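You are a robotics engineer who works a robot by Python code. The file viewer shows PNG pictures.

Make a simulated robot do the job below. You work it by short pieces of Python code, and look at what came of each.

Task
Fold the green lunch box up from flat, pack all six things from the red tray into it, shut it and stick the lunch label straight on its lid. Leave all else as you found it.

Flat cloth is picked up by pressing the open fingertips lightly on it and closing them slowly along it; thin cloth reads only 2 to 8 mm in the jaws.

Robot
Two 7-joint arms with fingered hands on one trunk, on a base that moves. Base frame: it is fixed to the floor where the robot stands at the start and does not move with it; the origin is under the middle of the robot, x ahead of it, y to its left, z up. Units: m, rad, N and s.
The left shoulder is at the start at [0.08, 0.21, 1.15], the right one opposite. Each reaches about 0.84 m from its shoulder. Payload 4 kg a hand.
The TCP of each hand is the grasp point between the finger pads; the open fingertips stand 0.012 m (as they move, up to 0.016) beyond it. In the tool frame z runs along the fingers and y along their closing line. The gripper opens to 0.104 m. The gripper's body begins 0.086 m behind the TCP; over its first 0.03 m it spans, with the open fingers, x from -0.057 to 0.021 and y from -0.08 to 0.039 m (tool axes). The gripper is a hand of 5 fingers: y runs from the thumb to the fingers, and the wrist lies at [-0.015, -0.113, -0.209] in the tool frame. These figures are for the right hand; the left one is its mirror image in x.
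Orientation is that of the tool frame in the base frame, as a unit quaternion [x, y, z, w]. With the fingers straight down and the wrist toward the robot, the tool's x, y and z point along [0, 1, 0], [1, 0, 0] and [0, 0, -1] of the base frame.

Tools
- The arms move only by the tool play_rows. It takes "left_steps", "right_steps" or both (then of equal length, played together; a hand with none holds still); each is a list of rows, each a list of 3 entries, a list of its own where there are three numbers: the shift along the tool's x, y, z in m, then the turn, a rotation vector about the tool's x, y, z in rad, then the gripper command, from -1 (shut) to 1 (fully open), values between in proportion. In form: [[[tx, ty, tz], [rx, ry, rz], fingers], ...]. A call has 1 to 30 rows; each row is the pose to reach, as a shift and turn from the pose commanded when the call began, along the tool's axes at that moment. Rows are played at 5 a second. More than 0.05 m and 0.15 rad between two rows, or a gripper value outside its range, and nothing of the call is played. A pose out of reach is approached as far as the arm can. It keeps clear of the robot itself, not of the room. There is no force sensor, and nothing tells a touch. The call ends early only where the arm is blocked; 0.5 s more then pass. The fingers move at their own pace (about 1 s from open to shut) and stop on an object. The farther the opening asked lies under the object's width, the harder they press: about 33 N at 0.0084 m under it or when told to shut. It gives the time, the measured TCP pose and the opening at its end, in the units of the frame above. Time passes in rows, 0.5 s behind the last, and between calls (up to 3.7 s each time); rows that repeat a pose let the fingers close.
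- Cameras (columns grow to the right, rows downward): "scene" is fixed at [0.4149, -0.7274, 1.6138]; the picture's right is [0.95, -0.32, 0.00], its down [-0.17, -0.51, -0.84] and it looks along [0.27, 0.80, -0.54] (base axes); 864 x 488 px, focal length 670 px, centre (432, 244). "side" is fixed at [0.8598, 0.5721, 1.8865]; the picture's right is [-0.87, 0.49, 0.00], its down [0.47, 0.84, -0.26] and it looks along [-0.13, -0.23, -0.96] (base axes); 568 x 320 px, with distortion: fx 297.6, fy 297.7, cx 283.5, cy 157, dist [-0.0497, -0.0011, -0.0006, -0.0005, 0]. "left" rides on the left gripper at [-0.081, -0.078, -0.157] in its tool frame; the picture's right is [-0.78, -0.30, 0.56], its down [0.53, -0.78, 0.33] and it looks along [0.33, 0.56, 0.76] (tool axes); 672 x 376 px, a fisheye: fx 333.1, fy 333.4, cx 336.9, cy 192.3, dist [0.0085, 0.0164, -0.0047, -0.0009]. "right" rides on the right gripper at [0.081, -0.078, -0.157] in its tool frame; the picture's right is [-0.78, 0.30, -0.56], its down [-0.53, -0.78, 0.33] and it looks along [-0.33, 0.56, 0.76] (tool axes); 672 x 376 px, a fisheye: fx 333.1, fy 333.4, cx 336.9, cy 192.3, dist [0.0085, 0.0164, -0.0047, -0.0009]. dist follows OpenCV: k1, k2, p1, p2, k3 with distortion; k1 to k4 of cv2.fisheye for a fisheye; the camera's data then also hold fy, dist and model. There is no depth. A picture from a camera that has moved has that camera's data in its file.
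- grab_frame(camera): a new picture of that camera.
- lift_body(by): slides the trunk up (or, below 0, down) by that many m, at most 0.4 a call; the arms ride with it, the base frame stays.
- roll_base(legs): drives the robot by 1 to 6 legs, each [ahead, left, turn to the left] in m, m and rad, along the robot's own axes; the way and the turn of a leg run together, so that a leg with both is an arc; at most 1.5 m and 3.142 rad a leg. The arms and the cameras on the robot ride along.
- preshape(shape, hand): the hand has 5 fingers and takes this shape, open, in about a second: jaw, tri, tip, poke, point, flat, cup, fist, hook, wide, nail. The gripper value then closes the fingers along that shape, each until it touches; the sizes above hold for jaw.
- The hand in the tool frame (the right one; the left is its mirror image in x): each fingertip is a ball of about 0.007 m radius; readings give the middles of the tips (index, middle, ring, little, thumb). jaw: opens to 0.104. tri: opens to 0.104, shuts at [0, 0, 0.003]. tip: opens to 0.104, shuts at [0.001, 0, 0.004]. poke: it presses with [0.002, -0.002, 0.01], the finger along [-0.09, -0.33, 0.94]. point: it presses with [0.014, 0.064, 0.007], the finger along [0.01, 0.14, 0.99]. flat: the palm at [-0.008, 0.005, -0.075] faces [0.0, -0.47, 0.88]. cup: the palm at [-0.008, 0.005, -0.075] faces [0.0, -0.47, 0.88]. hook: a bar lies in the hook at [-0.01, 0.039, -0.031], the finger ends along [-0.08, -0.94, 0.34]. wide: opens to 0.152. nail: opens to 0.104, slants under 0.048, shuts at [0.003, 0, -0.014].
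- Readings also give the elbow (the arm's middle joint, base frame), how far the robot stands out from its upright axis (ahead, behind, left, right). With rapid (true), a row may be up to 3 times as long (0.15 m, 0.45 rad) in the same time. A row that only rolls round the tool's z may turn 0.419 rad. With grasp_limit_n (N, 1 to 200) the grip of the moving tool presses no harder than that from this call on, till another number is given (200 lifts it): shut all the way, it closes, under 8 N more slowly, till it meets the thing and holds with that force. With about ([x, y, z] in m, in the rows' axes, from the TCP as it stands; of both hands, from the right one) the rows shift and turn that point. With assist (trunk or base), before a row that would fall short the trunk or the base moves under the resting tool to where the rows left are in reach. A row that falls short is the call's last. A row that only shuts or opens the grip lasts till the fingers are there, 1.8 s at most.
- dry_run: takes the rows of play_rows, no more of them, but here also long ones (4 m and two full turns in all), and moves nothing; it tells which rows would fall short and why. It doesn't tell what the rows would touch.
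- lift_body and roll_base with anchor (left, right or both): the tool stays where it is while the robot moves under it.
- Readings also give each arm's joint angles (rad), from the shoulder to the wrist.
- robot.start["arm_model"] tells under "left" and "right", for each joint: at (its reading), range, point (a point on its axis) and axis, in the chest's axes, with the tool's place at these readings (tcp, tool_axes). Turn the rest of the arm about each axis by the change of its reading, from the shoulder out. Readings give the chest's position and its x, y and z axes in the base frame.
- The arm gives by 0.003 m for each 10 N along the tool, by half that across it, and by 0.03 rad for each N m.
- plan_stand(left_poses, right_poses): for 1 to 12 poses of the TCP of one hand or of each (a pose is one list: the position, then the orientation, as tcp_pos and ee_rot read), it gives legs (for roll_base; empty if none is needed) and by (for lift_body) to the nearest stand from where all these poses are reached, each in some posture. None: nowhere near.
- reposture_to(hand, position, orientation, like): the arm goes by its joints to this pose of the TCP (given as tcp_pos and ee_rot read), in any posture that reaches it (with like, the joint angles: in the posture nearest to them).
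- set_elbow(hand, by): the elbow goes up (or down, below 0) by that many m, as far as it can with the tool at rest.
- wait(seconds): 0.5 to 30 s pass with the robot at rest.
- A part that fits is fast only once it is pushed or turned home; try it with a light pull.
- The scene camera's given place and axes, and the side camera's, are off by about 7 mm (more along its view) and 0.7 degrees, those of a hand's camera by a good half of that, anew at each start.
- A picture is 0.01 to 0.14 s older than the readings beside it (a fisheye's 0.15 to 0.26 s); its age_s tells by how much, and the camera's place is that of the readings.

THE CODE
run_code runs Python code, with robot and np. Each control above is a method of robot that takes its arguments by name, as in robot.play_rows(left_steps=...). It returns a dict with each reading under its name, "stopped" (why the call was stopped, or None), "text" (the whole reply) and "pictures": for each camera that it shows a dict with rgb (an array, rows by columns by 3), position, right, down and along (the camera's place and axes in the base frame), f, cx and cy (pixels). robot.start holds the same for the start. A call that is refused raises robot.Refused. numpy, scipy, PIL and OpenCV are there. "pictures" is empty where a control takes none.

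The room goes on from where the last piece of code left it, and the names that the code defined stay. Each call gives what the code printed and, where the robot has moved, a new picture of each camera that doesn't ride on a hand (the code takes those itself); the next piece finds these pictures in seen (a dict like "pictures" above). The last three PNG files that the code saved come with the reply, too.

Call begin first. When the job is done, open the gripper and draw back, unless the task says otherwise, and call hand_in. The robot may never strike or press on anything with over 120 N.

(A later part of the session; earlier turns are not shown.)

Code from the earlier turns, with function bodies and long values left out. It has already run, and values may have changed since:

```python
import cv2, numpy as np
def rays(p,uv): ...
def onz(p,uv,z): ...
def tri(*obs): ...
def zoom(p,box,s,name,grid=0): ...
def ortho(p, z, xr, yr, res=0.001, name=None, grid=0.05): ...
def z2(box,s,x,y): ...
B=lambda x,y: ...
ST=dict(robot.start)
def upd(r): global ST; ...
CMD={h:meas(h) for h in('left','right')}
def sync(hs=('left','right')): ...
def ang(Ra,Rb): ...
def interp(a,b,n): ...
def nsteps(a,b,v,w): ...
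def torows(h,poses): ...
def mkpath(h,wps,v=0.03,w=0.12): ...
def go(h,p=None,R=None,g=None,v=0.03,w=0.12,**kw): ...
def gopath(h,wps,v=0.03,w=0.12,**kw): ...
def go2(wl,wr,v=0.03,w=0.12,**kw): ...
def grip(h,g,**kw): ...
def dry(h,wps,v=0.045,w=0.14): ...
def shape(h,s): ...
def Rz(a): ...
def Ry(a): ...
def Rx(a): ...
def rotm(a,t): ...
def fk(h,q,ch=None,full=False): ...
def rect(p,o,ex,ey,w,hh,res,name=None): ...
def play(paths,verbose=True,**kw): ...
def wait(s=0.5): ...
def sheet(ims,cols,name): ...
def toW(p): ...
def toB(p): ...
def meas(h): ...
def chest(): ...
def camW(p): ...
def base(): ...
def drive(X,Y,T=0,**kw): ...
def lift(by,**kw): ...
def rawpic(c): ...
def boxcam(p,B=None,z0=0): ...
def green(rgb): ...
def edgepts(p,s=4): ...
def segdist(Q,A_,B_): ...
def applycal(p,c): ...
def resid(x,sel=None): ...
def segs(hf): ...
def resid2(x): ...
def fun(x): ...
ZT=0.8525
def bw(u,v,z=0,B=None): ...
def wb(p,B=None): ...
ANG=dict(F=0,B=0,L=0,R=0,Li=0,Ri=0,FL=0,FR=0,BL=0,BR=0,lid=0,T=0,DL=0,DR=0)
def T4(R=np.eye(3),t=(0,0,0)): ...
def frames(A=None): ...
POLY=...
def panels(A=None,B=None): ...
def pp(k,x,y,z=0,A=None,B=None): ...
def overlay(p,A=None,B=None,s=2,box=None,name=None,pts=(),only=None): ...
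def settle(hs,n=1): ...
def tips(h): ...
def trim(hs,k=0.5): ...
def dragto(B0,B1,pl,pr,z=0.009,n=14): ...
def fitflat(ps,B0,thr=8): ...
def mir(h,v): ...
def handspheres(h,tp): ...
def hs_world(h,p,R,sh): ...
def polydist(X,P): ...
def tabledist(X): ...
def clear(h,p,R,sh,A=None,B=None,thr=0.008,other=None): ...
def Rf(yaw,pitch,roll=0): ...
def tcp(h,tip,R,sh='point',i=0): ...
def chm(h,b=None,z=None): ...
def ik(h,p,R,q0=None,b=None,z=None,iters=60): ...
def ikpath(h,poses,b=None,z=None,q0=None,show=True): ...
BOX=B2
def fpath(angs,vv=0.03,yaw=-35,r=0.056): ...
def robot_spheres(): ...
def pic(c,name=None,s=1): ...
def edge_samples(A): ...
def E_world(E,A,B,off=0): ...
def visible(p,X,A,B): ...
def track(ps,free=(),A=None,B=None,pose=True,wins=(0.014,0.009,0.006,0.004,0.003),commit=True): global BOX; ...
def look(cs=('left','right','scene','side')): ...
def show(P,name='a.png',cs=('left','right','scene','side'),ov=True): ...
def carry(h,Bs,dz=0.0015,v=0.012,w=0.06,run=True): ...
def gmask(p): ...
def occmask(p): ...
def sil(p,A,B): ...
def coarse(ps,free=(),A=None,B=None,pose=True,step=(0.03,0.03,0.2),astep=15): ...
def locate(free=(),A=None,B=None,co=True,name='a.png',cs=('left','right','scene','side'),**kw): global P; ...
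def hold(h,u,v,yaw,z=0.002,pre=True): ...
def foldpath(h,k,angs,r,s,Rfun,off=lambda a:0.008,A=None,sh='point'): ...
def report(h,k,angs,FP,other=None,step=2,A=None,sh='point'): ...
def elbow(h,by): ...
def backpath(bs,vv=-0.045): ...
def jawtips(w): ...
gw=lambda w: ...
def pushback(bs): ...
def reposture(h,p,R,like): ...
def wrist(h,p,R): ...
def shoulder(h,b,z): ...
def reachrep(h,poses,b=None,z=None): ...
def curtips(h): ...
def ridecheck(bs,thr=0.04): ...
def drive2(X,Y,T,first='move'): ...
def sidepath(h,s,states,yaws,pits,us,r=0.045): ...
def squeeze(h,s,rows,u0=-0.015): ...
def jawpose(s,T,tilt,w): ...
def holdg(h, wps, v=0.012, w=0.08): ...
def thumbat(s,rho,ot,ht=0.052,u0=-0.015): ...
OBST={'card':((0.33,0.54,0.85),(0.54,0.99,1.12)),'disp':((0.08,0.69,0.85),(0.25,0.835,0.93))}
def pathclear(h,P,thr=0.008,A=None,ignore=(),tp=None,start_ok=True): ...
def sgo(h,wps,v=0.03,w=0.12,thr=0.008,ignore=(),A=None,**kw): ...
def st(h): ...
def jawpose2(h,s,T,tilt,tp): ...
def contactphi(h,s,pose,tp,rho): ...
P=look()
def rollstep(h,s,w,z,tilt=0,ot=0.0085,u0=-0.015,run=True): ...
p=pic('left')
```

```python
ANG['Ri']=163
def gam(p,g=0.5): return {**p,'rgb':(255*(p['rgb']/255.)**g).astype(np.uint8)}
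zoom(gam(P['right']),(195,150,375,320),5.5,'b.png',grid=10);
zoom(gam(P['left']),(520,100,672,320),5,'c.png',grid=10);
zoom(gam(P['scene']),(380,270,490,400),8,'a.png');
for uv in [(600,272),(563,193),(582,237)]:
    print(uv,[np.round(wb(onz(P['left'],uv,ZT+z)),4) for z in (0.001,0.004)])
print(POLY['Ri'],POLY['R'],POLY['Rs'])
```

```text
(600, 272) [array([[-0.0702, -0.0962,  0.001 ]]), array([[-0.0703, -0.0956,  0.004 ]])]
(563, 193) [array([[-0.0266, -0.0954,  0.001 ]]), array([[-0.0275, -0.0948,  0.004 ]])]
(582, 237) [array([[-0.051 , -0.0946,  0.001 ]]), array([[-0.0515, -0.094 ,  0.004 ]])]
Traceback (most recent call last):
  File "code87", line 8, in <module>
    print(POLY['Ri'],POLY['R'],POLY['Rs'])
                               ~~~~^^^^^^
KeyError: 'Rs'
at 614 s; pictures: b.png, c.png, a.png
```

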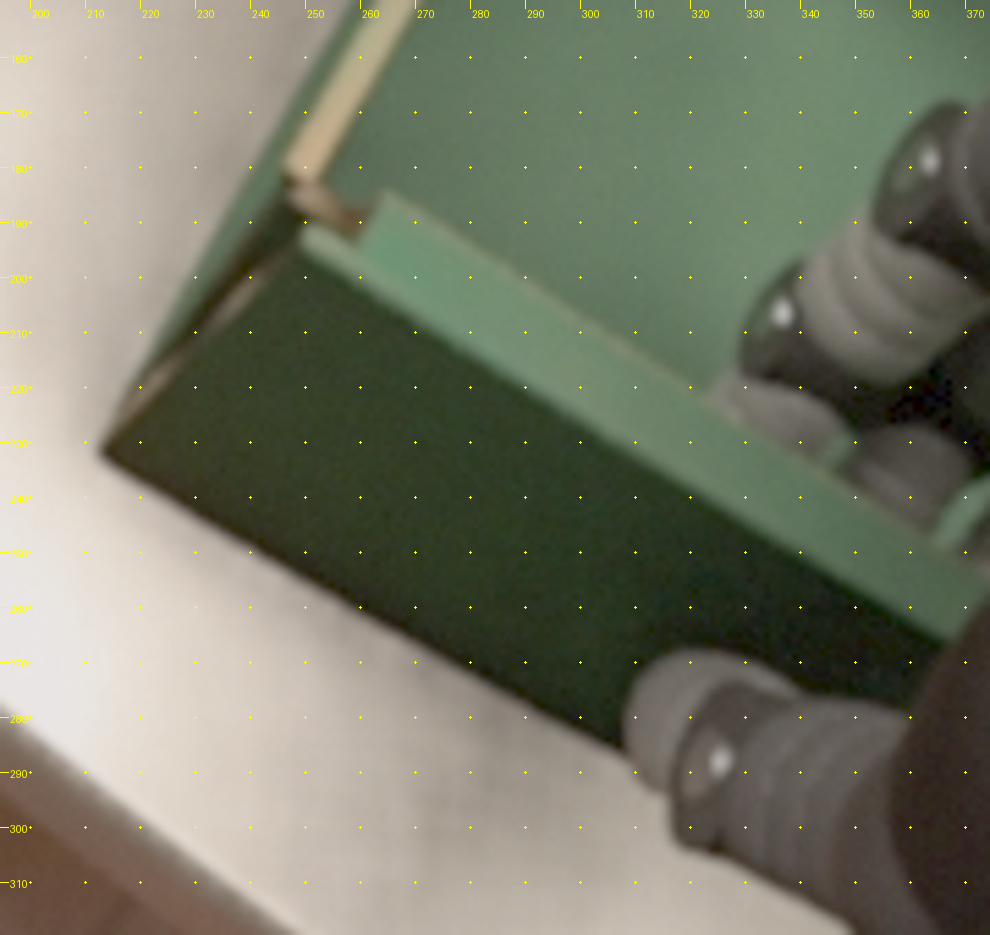

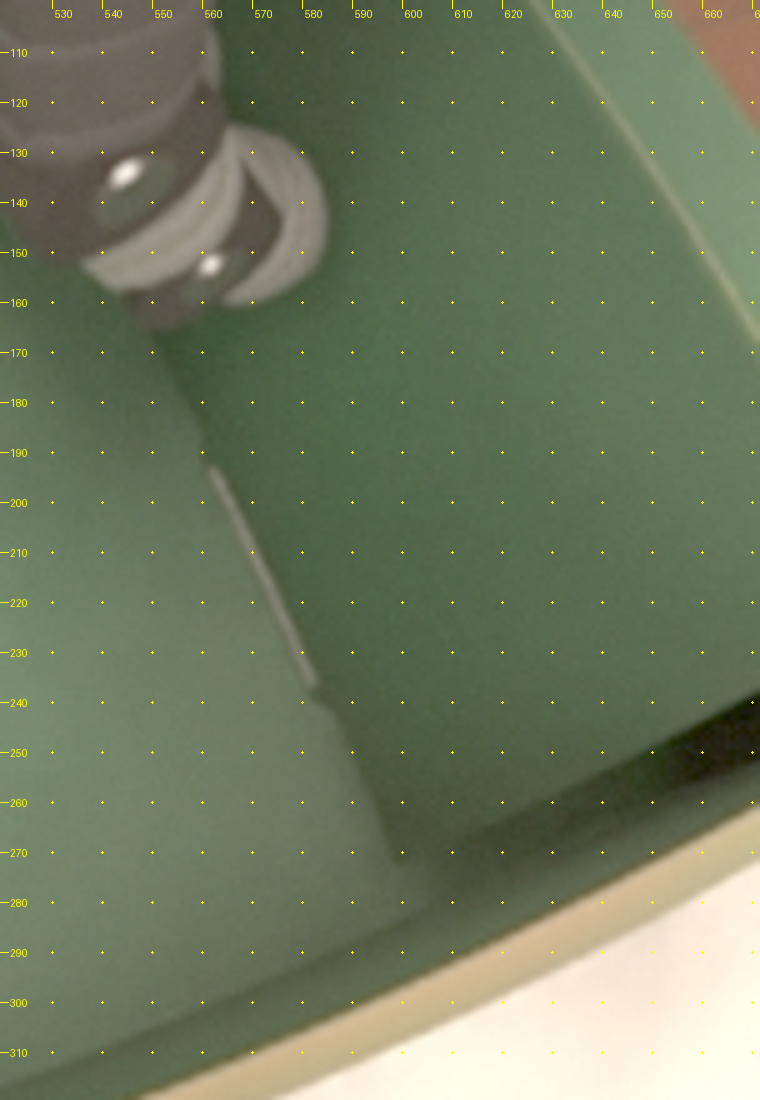

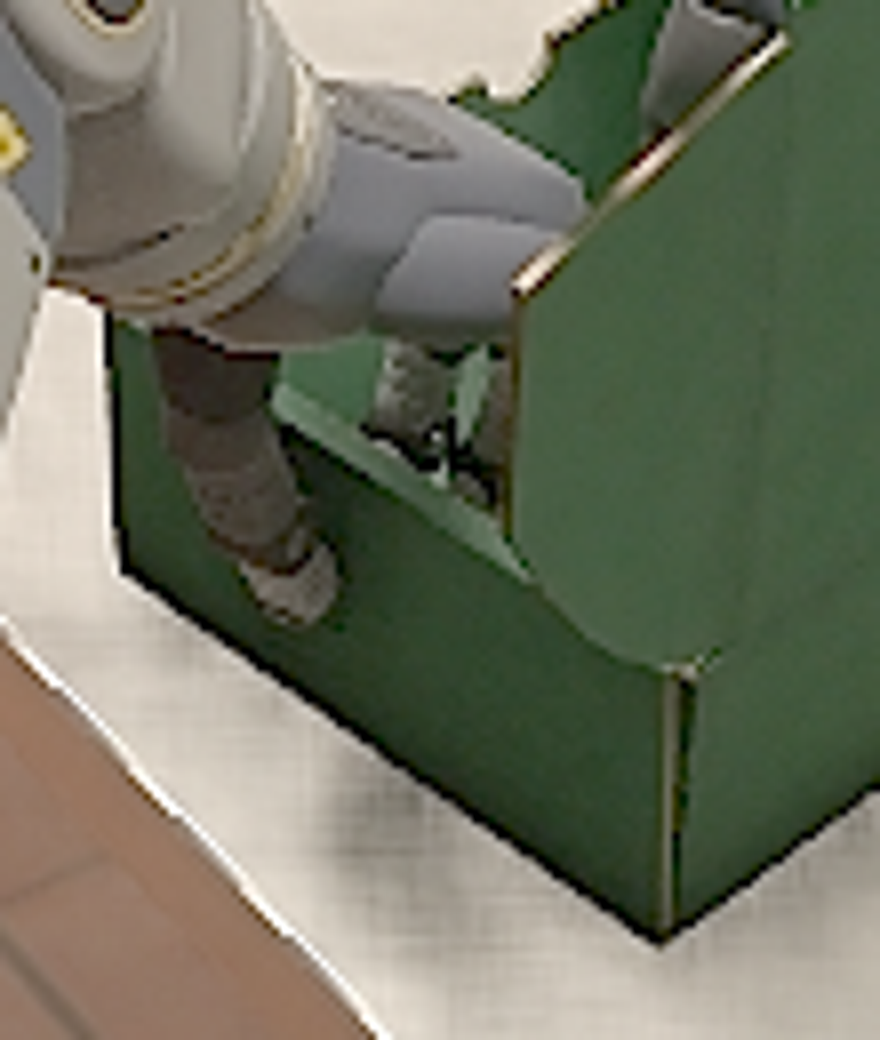

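```python
grip('right',-1,grasp_limit_n=200)
for i in range(3):
    wait(1.0); print(ST['right_opening'],np.array([wb(t) for t in tips('right')]).round(4).tolist())
p=pic('left'); zoom(gam(p),(520,100,672,320),4,'c.png',grid=10);
```

```text
right at [0.0408 0.2957 0.8932] err mm [-0.2  2.3  0.8] ang 0.01 open 0.0157 t 614.8
0.0137 [[-0.0181, -0.1028, 0.0387], [-0.0059, -0.1018, 0.0377], [0.0093, -0.1023, 0.0419], [0.0256, -0.1054, 0.0526], [-0.0158, -0.1307, 0.039]]
0.0126 [[-0.0239, -0.1044, 0.0396], [-0.004, -0.1029, 0.0414], [0.0119, -0.1046, 0.044], [0.0276, -0.1063, 0.055], [-0.0161, -0.1318, 0.0406]]
0.0126 [[-0.0239, -0.1044, 0.0395], [-0.004, -0.1029, 0.0414], [0.0119, -0.1046, 0.0441], [0.0276, -0.1064, 0.0551], [-0.0161, -0.1318, 0.0406]]
at 618 s; pictures: scene, side, c.png
```

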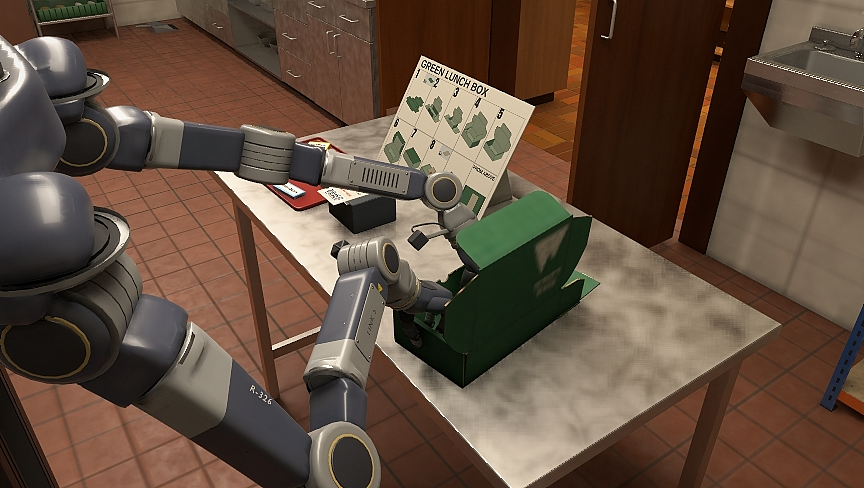

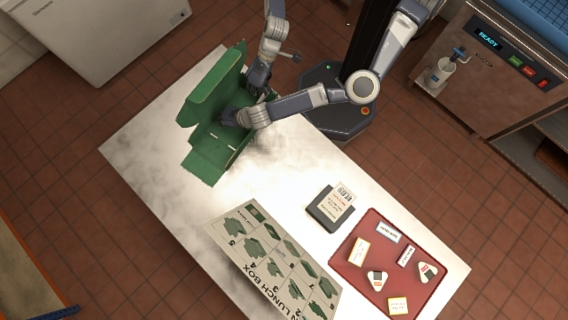

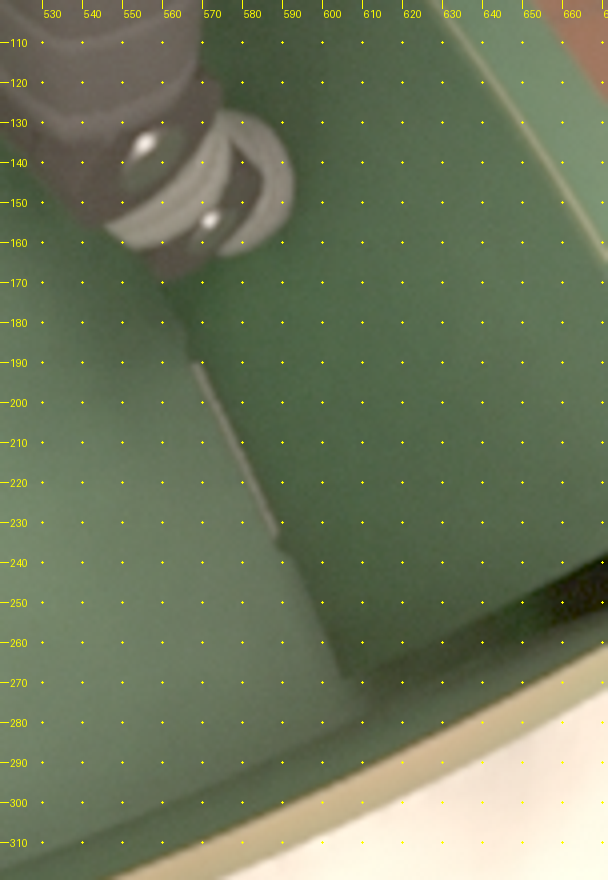

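```python
tp=curtips('right'); print(np.round(tp,4))
S,N=handspheres('right',jawtips(0.012))
for s_,n in zip(S,N):
    if s_[2]>-0.11 and (n[:2] in('f0','f1','th','pa')): print(n,np.round(s_,3))
P=look(); zoom(gam(P['scene']),(370,260,490,400),7,'a.png'); zoom(gam(P['left']),(420,0,672,200),4,'b.png'); zoom(gam(P['right']),(200,100,560,376),3,'c.png');
```

```text
[[ 0.0087  0.0139  0.0041]
 [-0.0112  0.0154  0.0022]
 [-0.0271  0.0137 -0.0005]
 [-0.0427  0.012  -0.0115]
 [ 0.001  -0.0135  0.0028]]
f0p [ 0.008  0.029 -0.073  0.009]
f0p [ 0.008  0.03  -0.067  0.009]
f0p [ 0.008  0.032 -0.06   0.009]
f0p [ 0.008  0.033 -0.054  0.009]
f0p [ 0.007  0.034 -0.048  0.008]
f0p [ 0.007  0.036 -0.042  0.008]
f0p [ 0.007  0.037 -0.035  0.008]
f0p [ 0.007  0.039 -0.029  0.008]
f0m [ 0.007  0.039 -0.029  0.008]
f0m [ 0.007  0.036 -0.023  0.008]
f0m [ 0.007  0.033 -0.018  0.008]
f0m [ 0.007  0.031 -0.012  0.008]
f0m [ 0.006  0.028 -0.006  0.008]
f0t [ 0.006  0.028 -0.006  0.008]
f0t [ 0.006  0.023 -0.002  0.007]
f0t [0.006 0.018 0.001 0.007]
f0t [0.006 0.013 0.005 0.007]
palm [ 0.008  0.029 -0.073  0.011]
palm [ 0.008  0.024 -0.076  0.012]
palm [ 0.007  0.019 -0.08   0.012]
palm [ 0.007  0.014 -0.083  0.012]
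palm [ 0.007  0.009 -0.087  0.013]
palm [ 0.006  0.004 -0.09   0.013]
palm [ 0.006 -0.001 -0.094  0.014]
palm [ 0.006 -0.006 -0.098  0.014]
palm [ 0.005 -0.01  -0.101  0.015]
palm [ 0.005 -0.015 -0.104  0.015]
palm [ 0.005 -0.02  -0.108  0.016]
f1p [-0.01   0.031 -0.071  0.009]
f1p [-0.01   0.032 -0.065  0.009]
f1p [-0.01   0.034 -0.058  0.009]
f1p [-0.01   0.035 -0.052  0.009]
f1p [-0.01   0.036 -0.046  0.008]
f1p [-0.01   0.038 -0.04   0.008]
f1p [-0.01   0.039 -0.033  0.008]
f1p [-0.01   0.04  -0.027  0.008]
f1m [-0.01   0.04  -0.027  0.008]
f1m [-0.011  0.038 -0.021  0.008]
f1m [-0.011  0.035 -0.016  0.008]
f1m [-0.011  0.032 -0.01   0.008]
f1m [-0.011  0.029 -0.005  0.008]
f1t [-0.011  0.029 -0.005  0.008]
f1t [-0.011  0.024 -0.001  0.007]
f1t [-0.011  0.018  0.002  0.007]
f1t [-0.011  0.013  0.005  0.007]
palm [-0.01   0.031 -0.071  0.011]
palm [-0.01   0.026 -0.075  0.012]
palm [-0.01   0.021 -0.078  0.012]
palm [-0.01   0.016 -0.082  0.012]
palm [-0.01   0.011 -0.086  0.013]
palm [-0.01   0.006 -0.089  0.013]
palm [-0.01   0.001 -0.093  0.014]
palm [-0.01  -0.005 -0.096  0.014]
palm [-0.01  -0.01  -0.1    0.015]
palm [-0.01  -0.015 -0.104  0.015]
palm [-0.01  -0.02  -0.107  0.016]
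palm [-0.028  0.028 -0.074  0.011]
palm [-0.028  0.023 -0.078  0.012]
palm [-0.027  0.018 -0.081  0.012]
palm [-0.027  0.012 -0.085  0.013]
palm [-0.026  0.007 -0.089  0.013]
palm [-0.026  0.002 -0.092  0.014]
palm [-0.025 -0.003 -0.096  0.014]
palm [-0.025 -0.009 -0.1    0.015]
palm [-0.024 -0.014 -0.104  0.015]
palm [-0.024 -0.019 -0.107  0.016]
palm [-0.045  0.022 -0.079  0.011]
palm [-0.044  0.017 -0.083  0.012]
palm [-0.043  0.012 -0.086  0.012]
palm [-0.042  0.006 -0.09   0.013]
palm [-0.041  0.001 -0.093  0.013]
palm [-0.04  -0.004 -0.097  0.014]
palm [-0.039 -0.009 -0.1    0.014]
palm [-0.039 -0.014 -0.104  0.015]
palm [-0.038 -0.019 -0.108  0.016]
thp [ 0.004 -0.033 -0.088  0.016]
thp [ 0.004 -0.033 -0.082  0.015]
thp [ 0.003 -0.032 -0.075  0.015]
thp [ 0.003 -0.032 -0.069  0.014]
thp [ 0.003 -0.032 -0.063  0.013]
thp [ 0.003 -0.031 -0.056  0.013]
thp [ 0.002 -0.031 -0.05   0.012]
thp [ 0.002 -0.031 -0.044  0.012]
thp [ 0.002 -0.03  -0.037  0.011]
thp [ 0.002 -0.03  -0.031  0.01 ]
thp [ 0.001 -0.03  -0.025  0.01 ]
thp [ 0.001 -0.029 -0.018  0.009]
tht [ 0.001 -0.029 -0.018  0.009]
tht [ 0.001 -0.025 -0.013  0.008]
tht [ 0.001 -0.022 -0.007  0.008]
tht [ 0.    -0.018 -0.001  0.008]
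tht [ 0.    -0.014  0.004  0.007]
at 618 s; pictures: a.png, b.png, c.png
```

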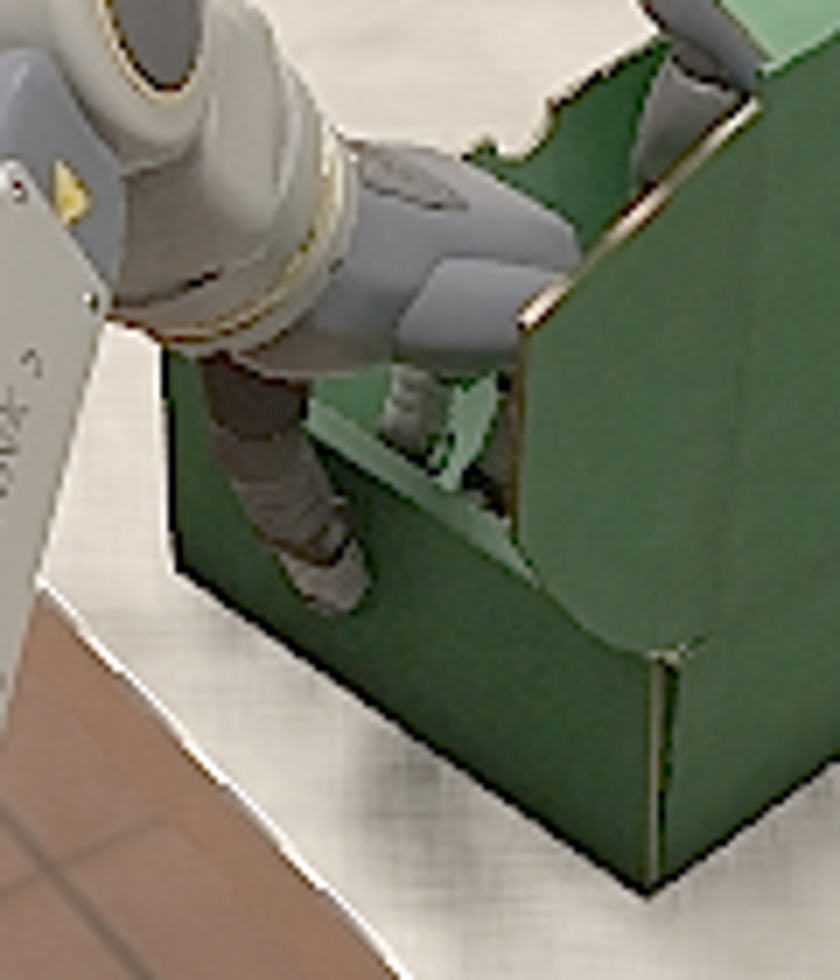

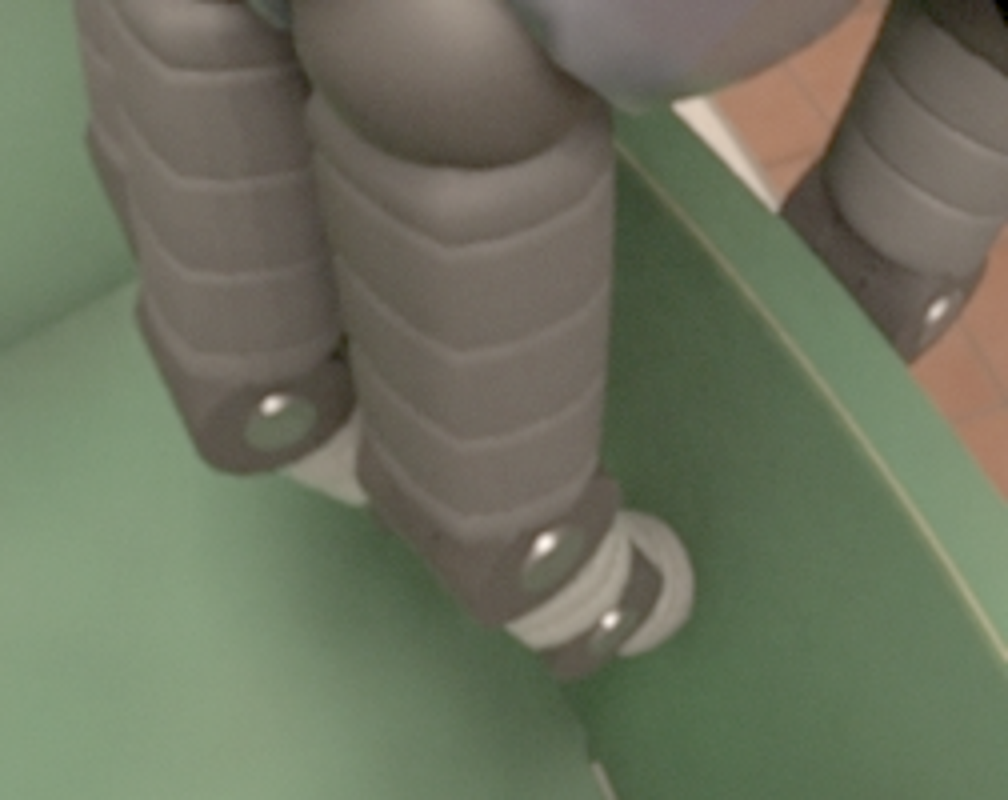

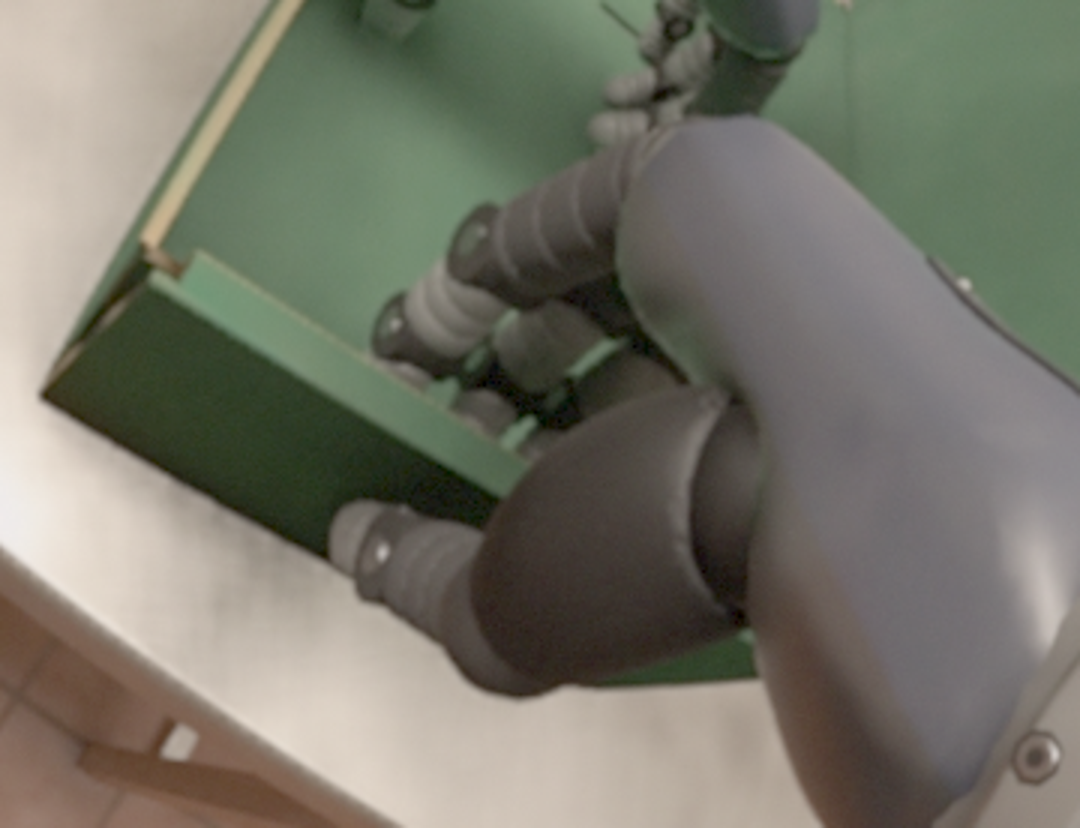

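```python
h='right'
tp=jawtips(0.026); p,R,_=jawpose2(h,'R',thumbat('R',90,0.0095,0.037),0,tp)
go(h,p,R,g=gw(0.026),v=0.003,verbose=False); wait(0.6)
print(ST['right_opening'],np.array([wb(t) for t in tips('right')]).round(4).tolist())
p1=pic('left'); zoom(gam(p1),(520,100,672,320),4,'b.png',grid=10)
p,R,_=jawpose2(h,'R',thumbat('R',90,0.0095,0.017),0,tp); print(wb(p),clear(h,p,R,tp,other=('left',*CMD['left'],curtips('left'))))
go(h,p,R,v=0.005); wait(0.5)
print(ST['right_opening'],np.array([wb(t) for t in tips('right')]).round(4).tolist())
p1=pic('left'); zoom(gam(p1),(520,100,672,320),4,'c.png',grid=10);
```

```text
0.0254 [[-0.0201, -0.1002, 0.0392], [-0.0035, -0.0983, 0.0399], [0.0132, -0.0979, 0.0414], [0.0273, -0.0957, 0.053], [-0.015, -0.1311, 0.0402]]
[-0.015  -0.1105  0.022 ] base:f1t 8 | FR:tht 3 | R:tht 1 | Ri:f1t -2
right at [0.0477 0.296  0.8755] err mm [-0.7  0.9  1. ] ang 0.004 open 0.0254 t 620.8
0.0256 [[-0.0216, -0.0912, 0.0195], [-0.0047, -0.0913, 0.0194], [0.0121, -0.0947, 0.0227], [0.0258, -0.0939, 0.0348], [-0.0157, -0.1319, 0.0197]]
at 621 s; pictures: scene, side, b.png, c.png
```

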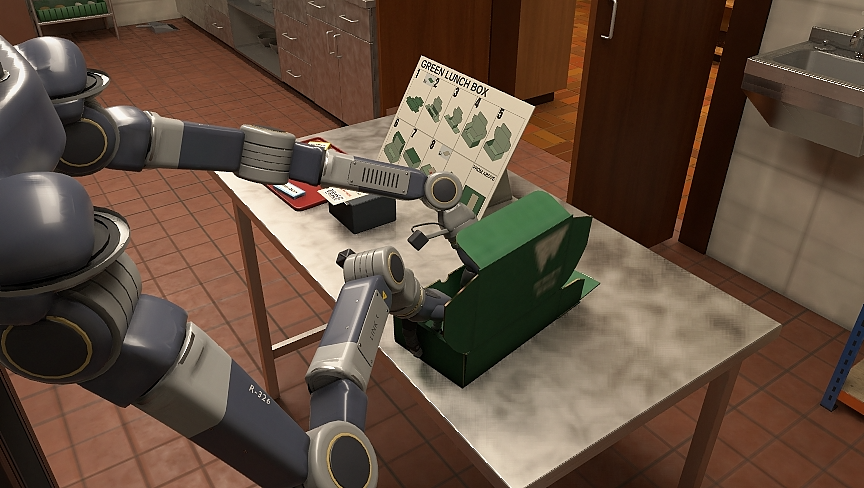

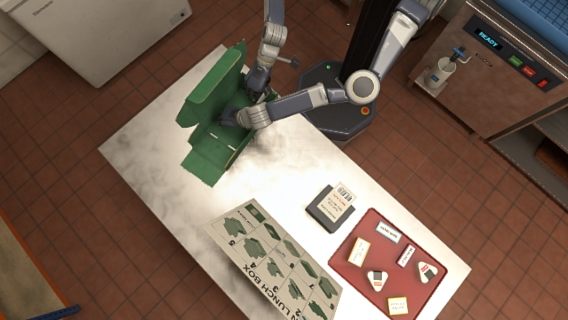

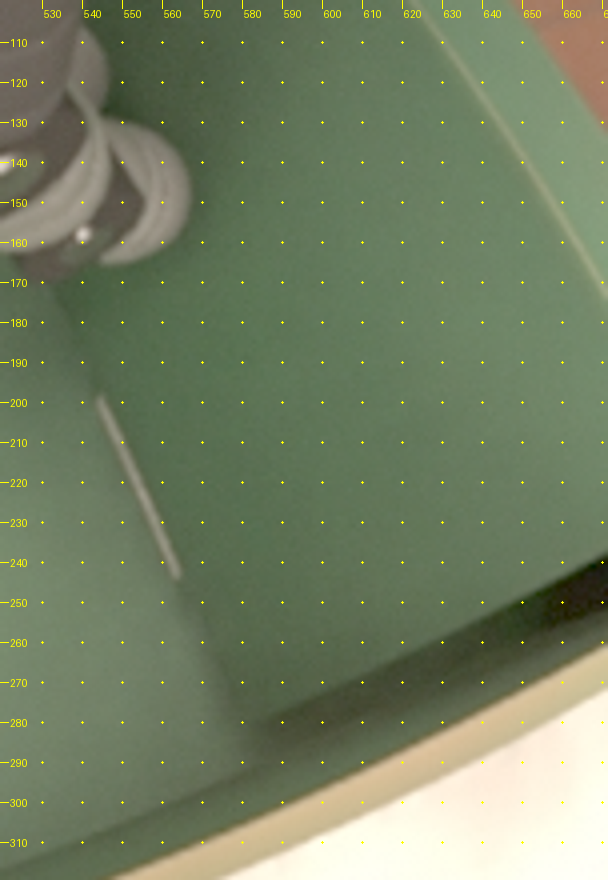

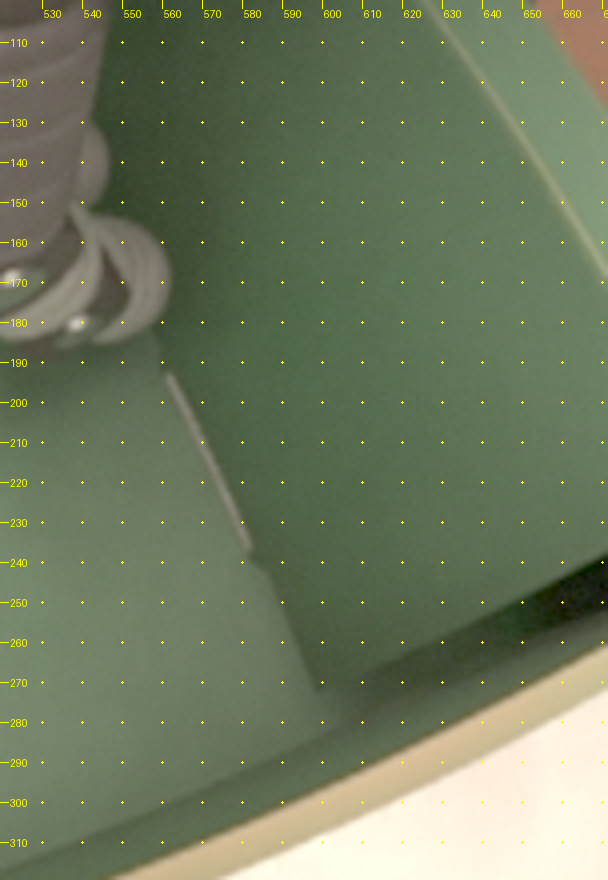

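```python
def follow(h,s,z,ot=0.0085,n=4):
    for i in range(n):
        w=max(ST[h+'_opening']-0.003,0.009); tp=jawtips(w); p,R,_=jawpose2(h,s,thumbat(s,90,ot,z),0,tp)
        go(h,p,R,g=-1,v=0.004,verbose=False); wait(0.6)
        print(round(w,4),ST[h+'_opening'],np.array([wb(t) for t in tips(h)]).round(4).tolist(),'err',np.round(Rz(-BOX[2])@(meas(h)[0]-p)*1000,1))
follow('right','R',0.018)
P=look(); zoom(gam(P['left']),(500,100,672,320),4,'c.png',grid=10); show(P)
```

```text
0.0226 0.0113 [[-0.0199, -0.1049, 0.0186], [-0.0057, -0.1042, 0.0189], [0.0097, -0.1036, 0.0222], [0.0248, -0.1015, 0.0327], [-0.0171, -0.1227, 0.02]] err [-2.1 -2.3 -1.7]
0.009 0.0113 [[-0.0188, -0.1072, 0.0192], [-0.0058, -0.1052, 0.0195], [0.0116, -0.105, 0.0208], [0.0254, -0.1042, 0.033], [-0.0152, -0.1241, 0.0202]] err [-1.4  1.8 -0.7]
0.009 0.008 [[-0.0244, -0.1047, 0.0188], [-0.0054, -0.1053, 0.0195], [0.014, -0.1049, 0.0226], [0.0279, -0.1057, 0.0345], [-0.0154, -0.1235, 0.0198]] err [ 0.3  1.7 -0.5]
0.009 0.0084 [[-0.0222, -0.1061, 0.0187], [-0.0057, -0.1049, 0.0194], [0.0111, -0.1041, 0.0229], [0.0245, -0.1044, 0.0343], [-0.017, -0.124, 0.0208]] err [-2.6  2.5 -0.2]
at 627 s; pictures: scene, side, c.png, a.png
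```

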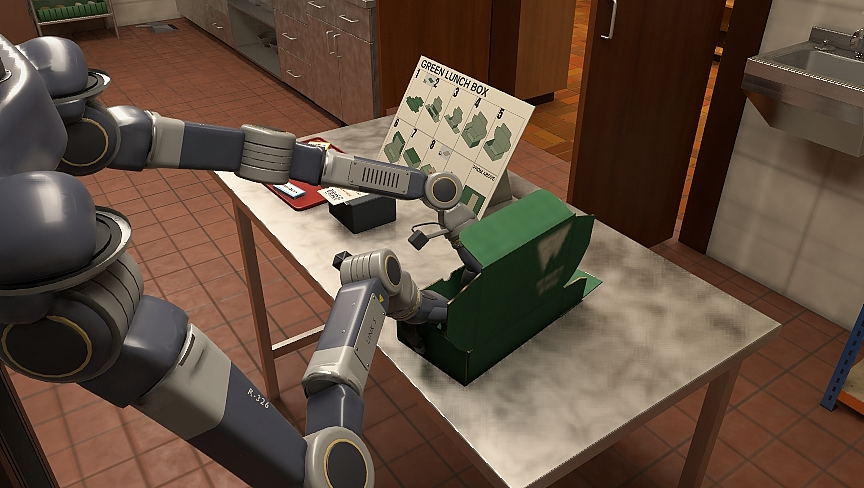

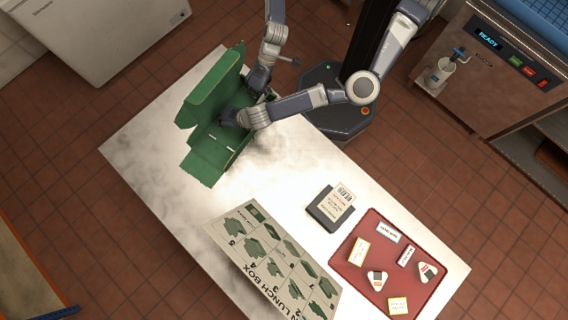

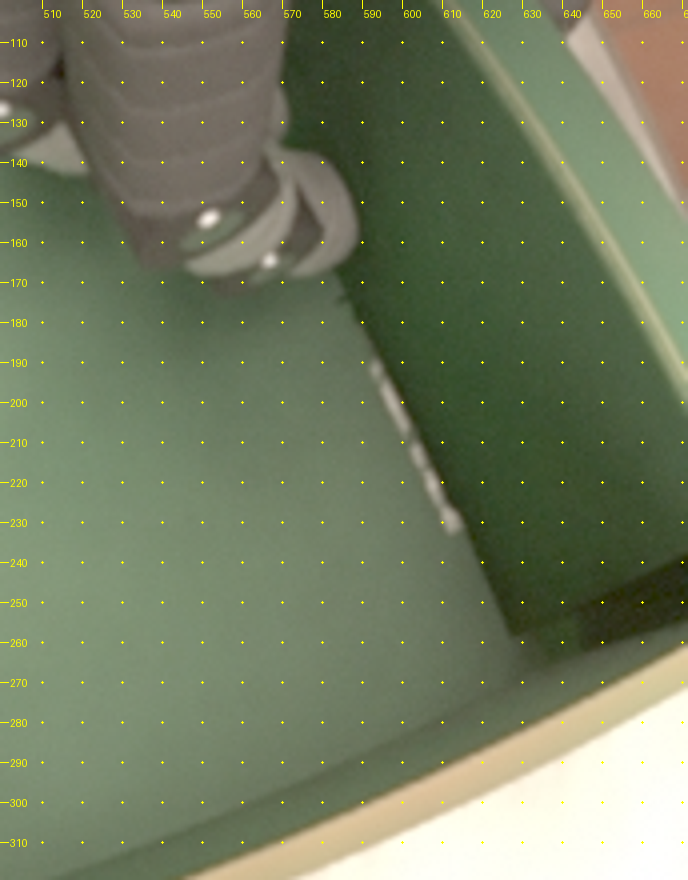

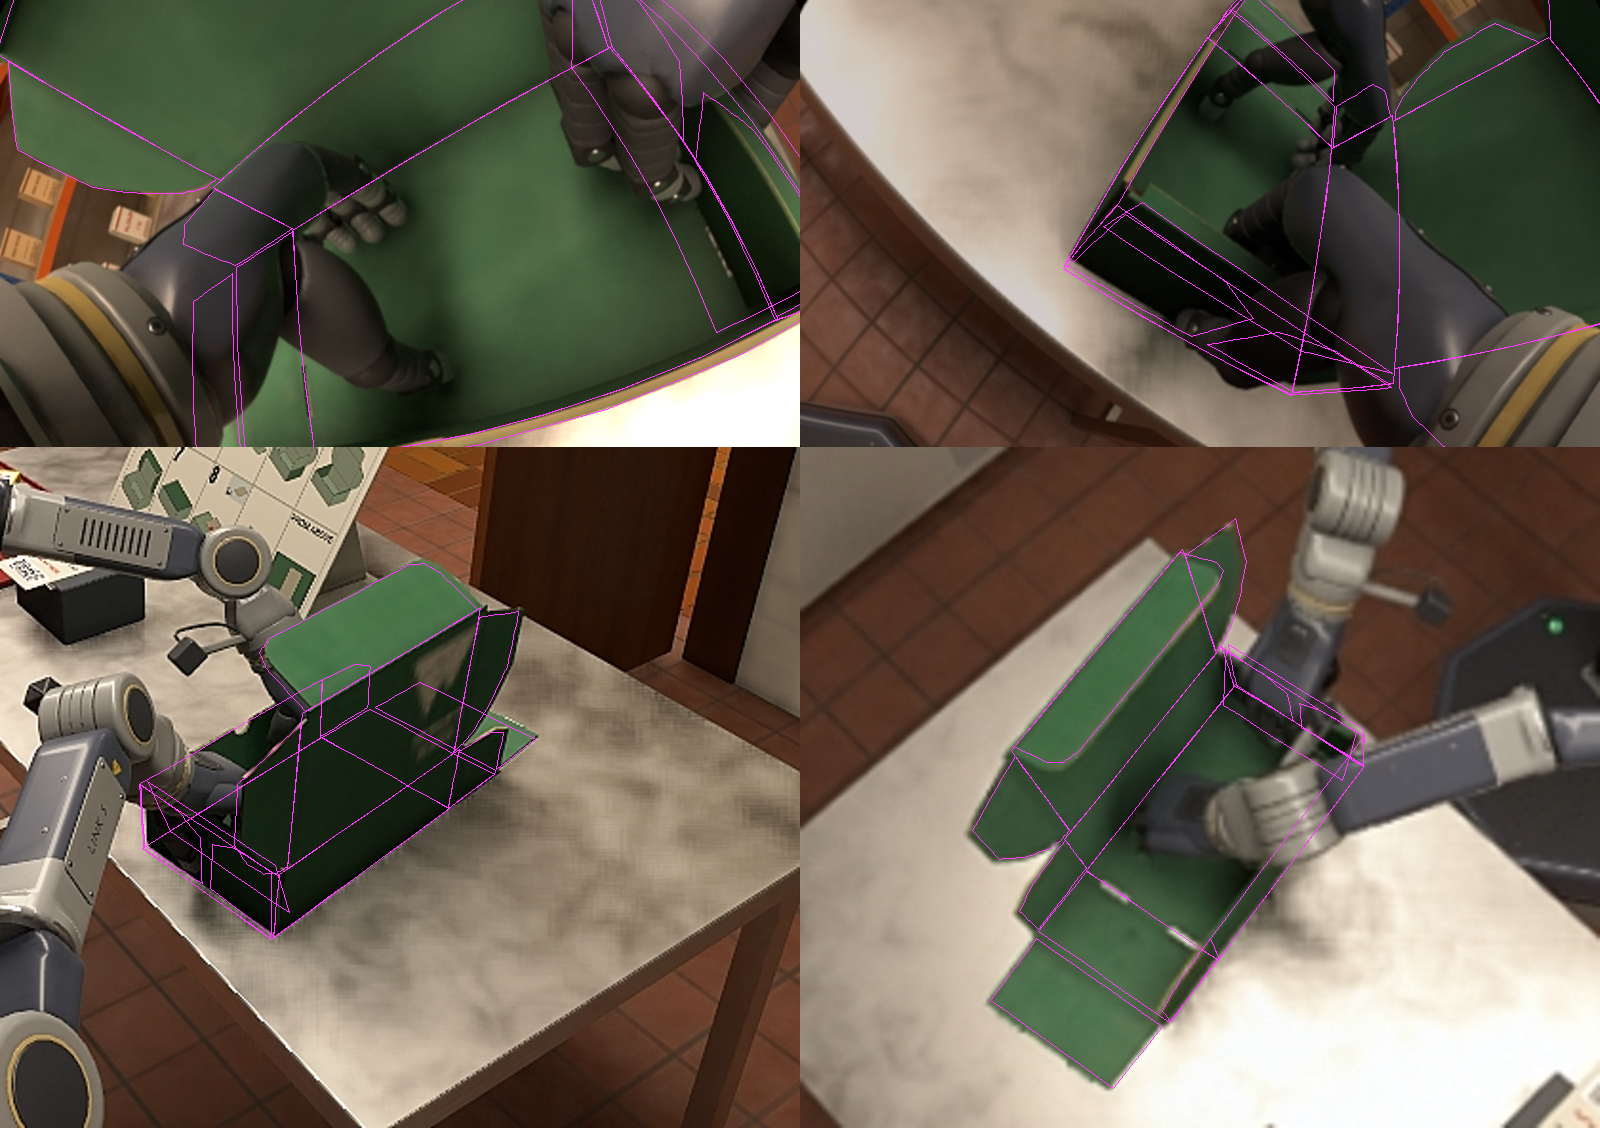

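```python
grip('right',gw(0.04)); wait(0.8)
locate(['R','F','B','lid'],A={'Ri':180,'R':90},co=False)
zoom(gam(P['left']),(500,100,672,320),4,'c.png',grid=10); zoom(gam(P['right']),(195,120,375,320),4.5,'b.png',grid=10);
```

```text
right at [0.0408 0.2945 0.8736] err mm [-0.2  0.8 -0.8] ang 0.004 open 0.0398 t 628.0
BOX [ 0.1655  0.3017 -1.3902] {'R': 89.1, 'F': 88.8, 'B': 86.8, 'lid': 0.2} res 0.4 [107, 168, 263, 276]
at 629 s; pictures: scene, side, a.png, c.png, b.png
```

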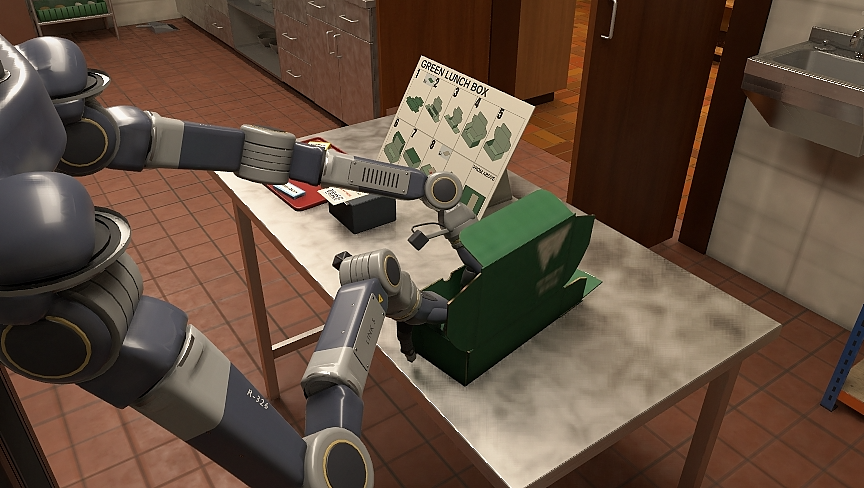

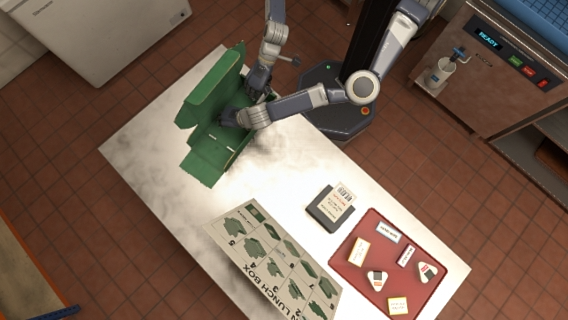

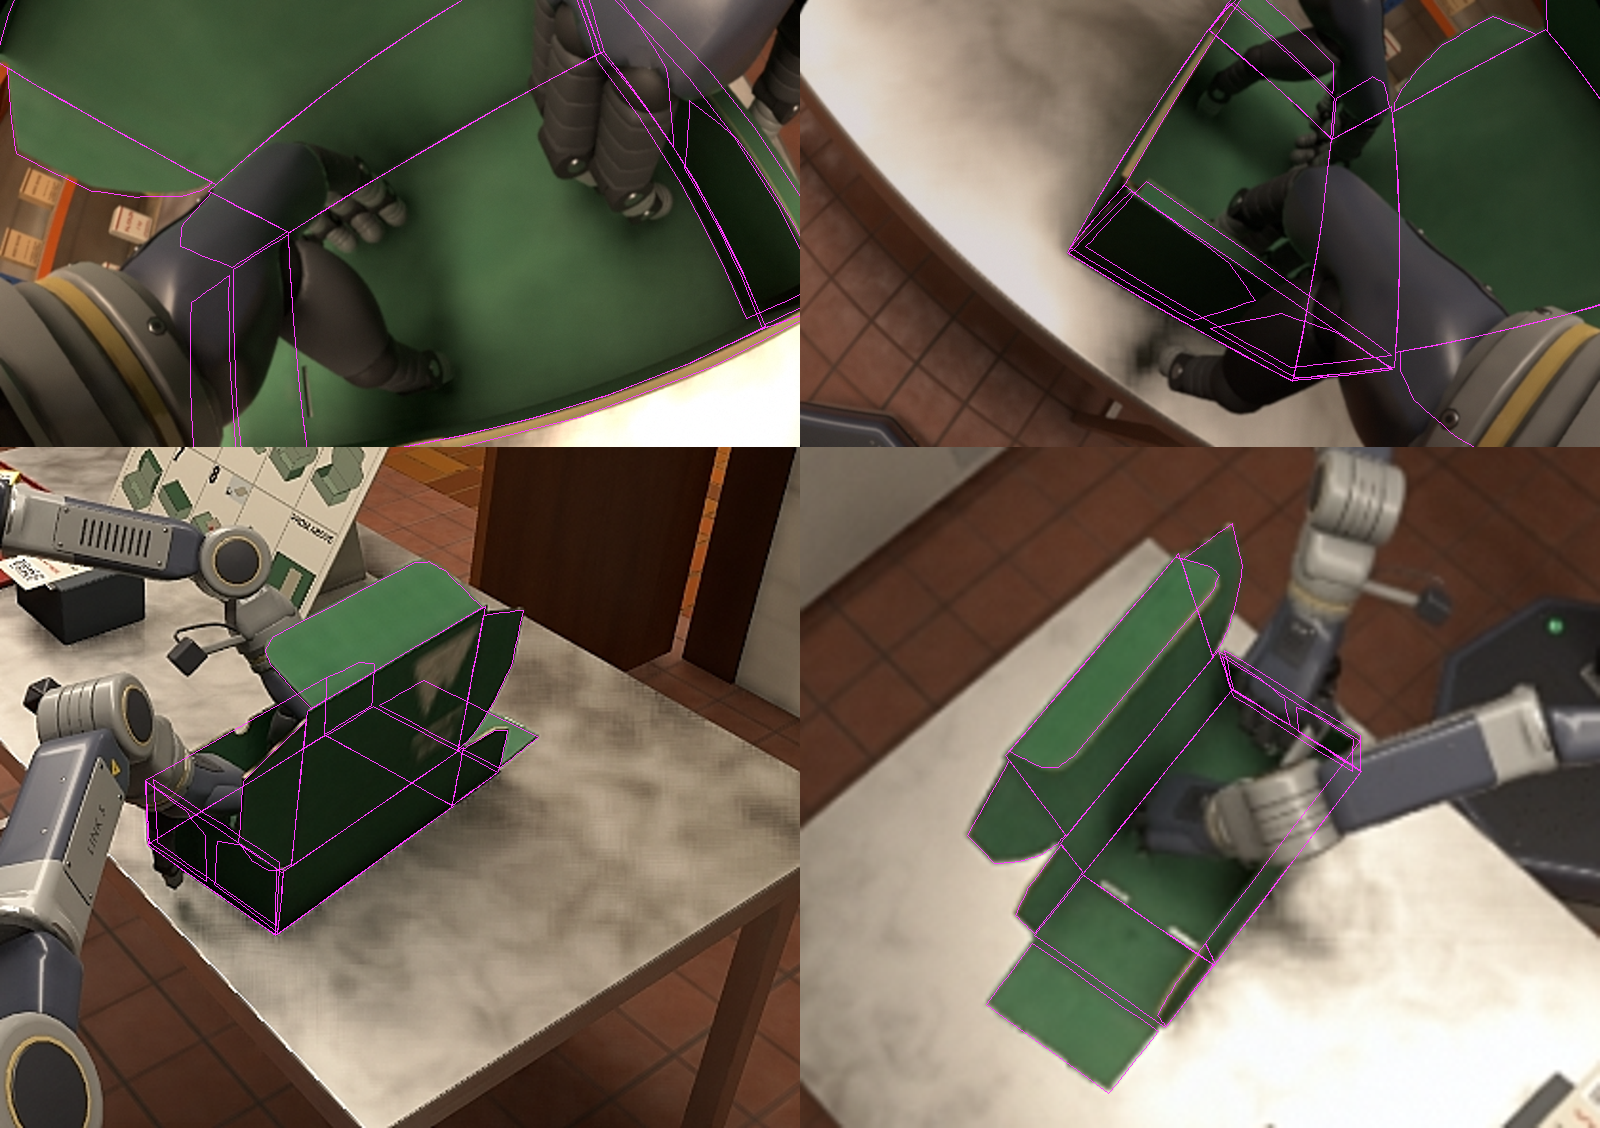

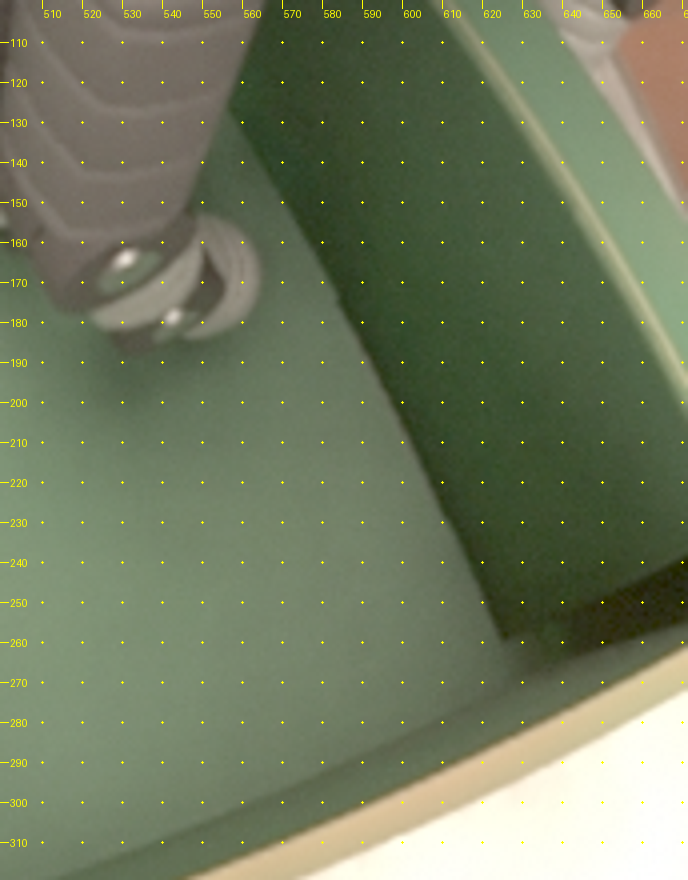

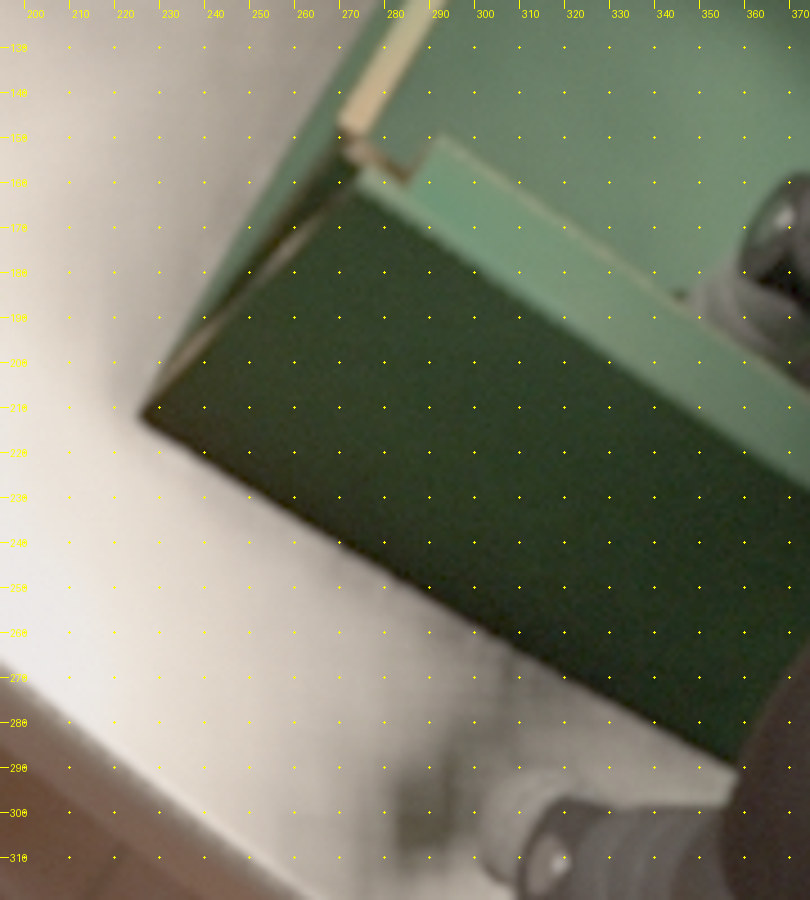

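```python
print(OBST)
ANG.update(R=89.5,Ri=180)
h='left'; p,R=CMD[h]; l=wb(p); print(l)
go(h,bw(l[0],l[1],0.03),v=0.01)
sgo(h,[(bw(l[0]-0.01,l[1],0.11),R),(bw(-0.20,l[1]-0.03,0.16),R)],v=0.03)
st('left'); st('right')
```

```text
{'card': ((0.33, 0.54, 0.85), (0.54, 0.99, 1.12)), 'disp': ((0.08, 0.69, 0.85), (0.25, 0.835, 0.93))}
[-0.0058  0.0195 -0.002 ]
left at [0.1841 0.3129 0.8838] err mm [0.5 2.  1.3] ang 0.005 open 0.0758 t 631.2
left at [0.1195 0.499  1.0134] err mm [0.3 2.4 0.9] ang 0.007 open 0.0758 t 633.8
  open 0.0758 tips [[-0.157, -0.009, 0.158], [-0.159, 0.008, 0.156], [-0.162, 0.025, 0.161], [-0.164, 0.038, 0.175], [-0.247, -0.017, 0.158]] err [0.3 2.4 0.9]
  open 0.0403 tips [[-0.02, -0.095, 0.018], [-0.003, -0.096, 0.017], [0.014, -0.095, 0.021], [0.028, -0.093, 0.033], [-0.014, -0.15, 0.018]] err [ 1.5 -0.  -0.7]
at 634 s; pictures: scene, side
```

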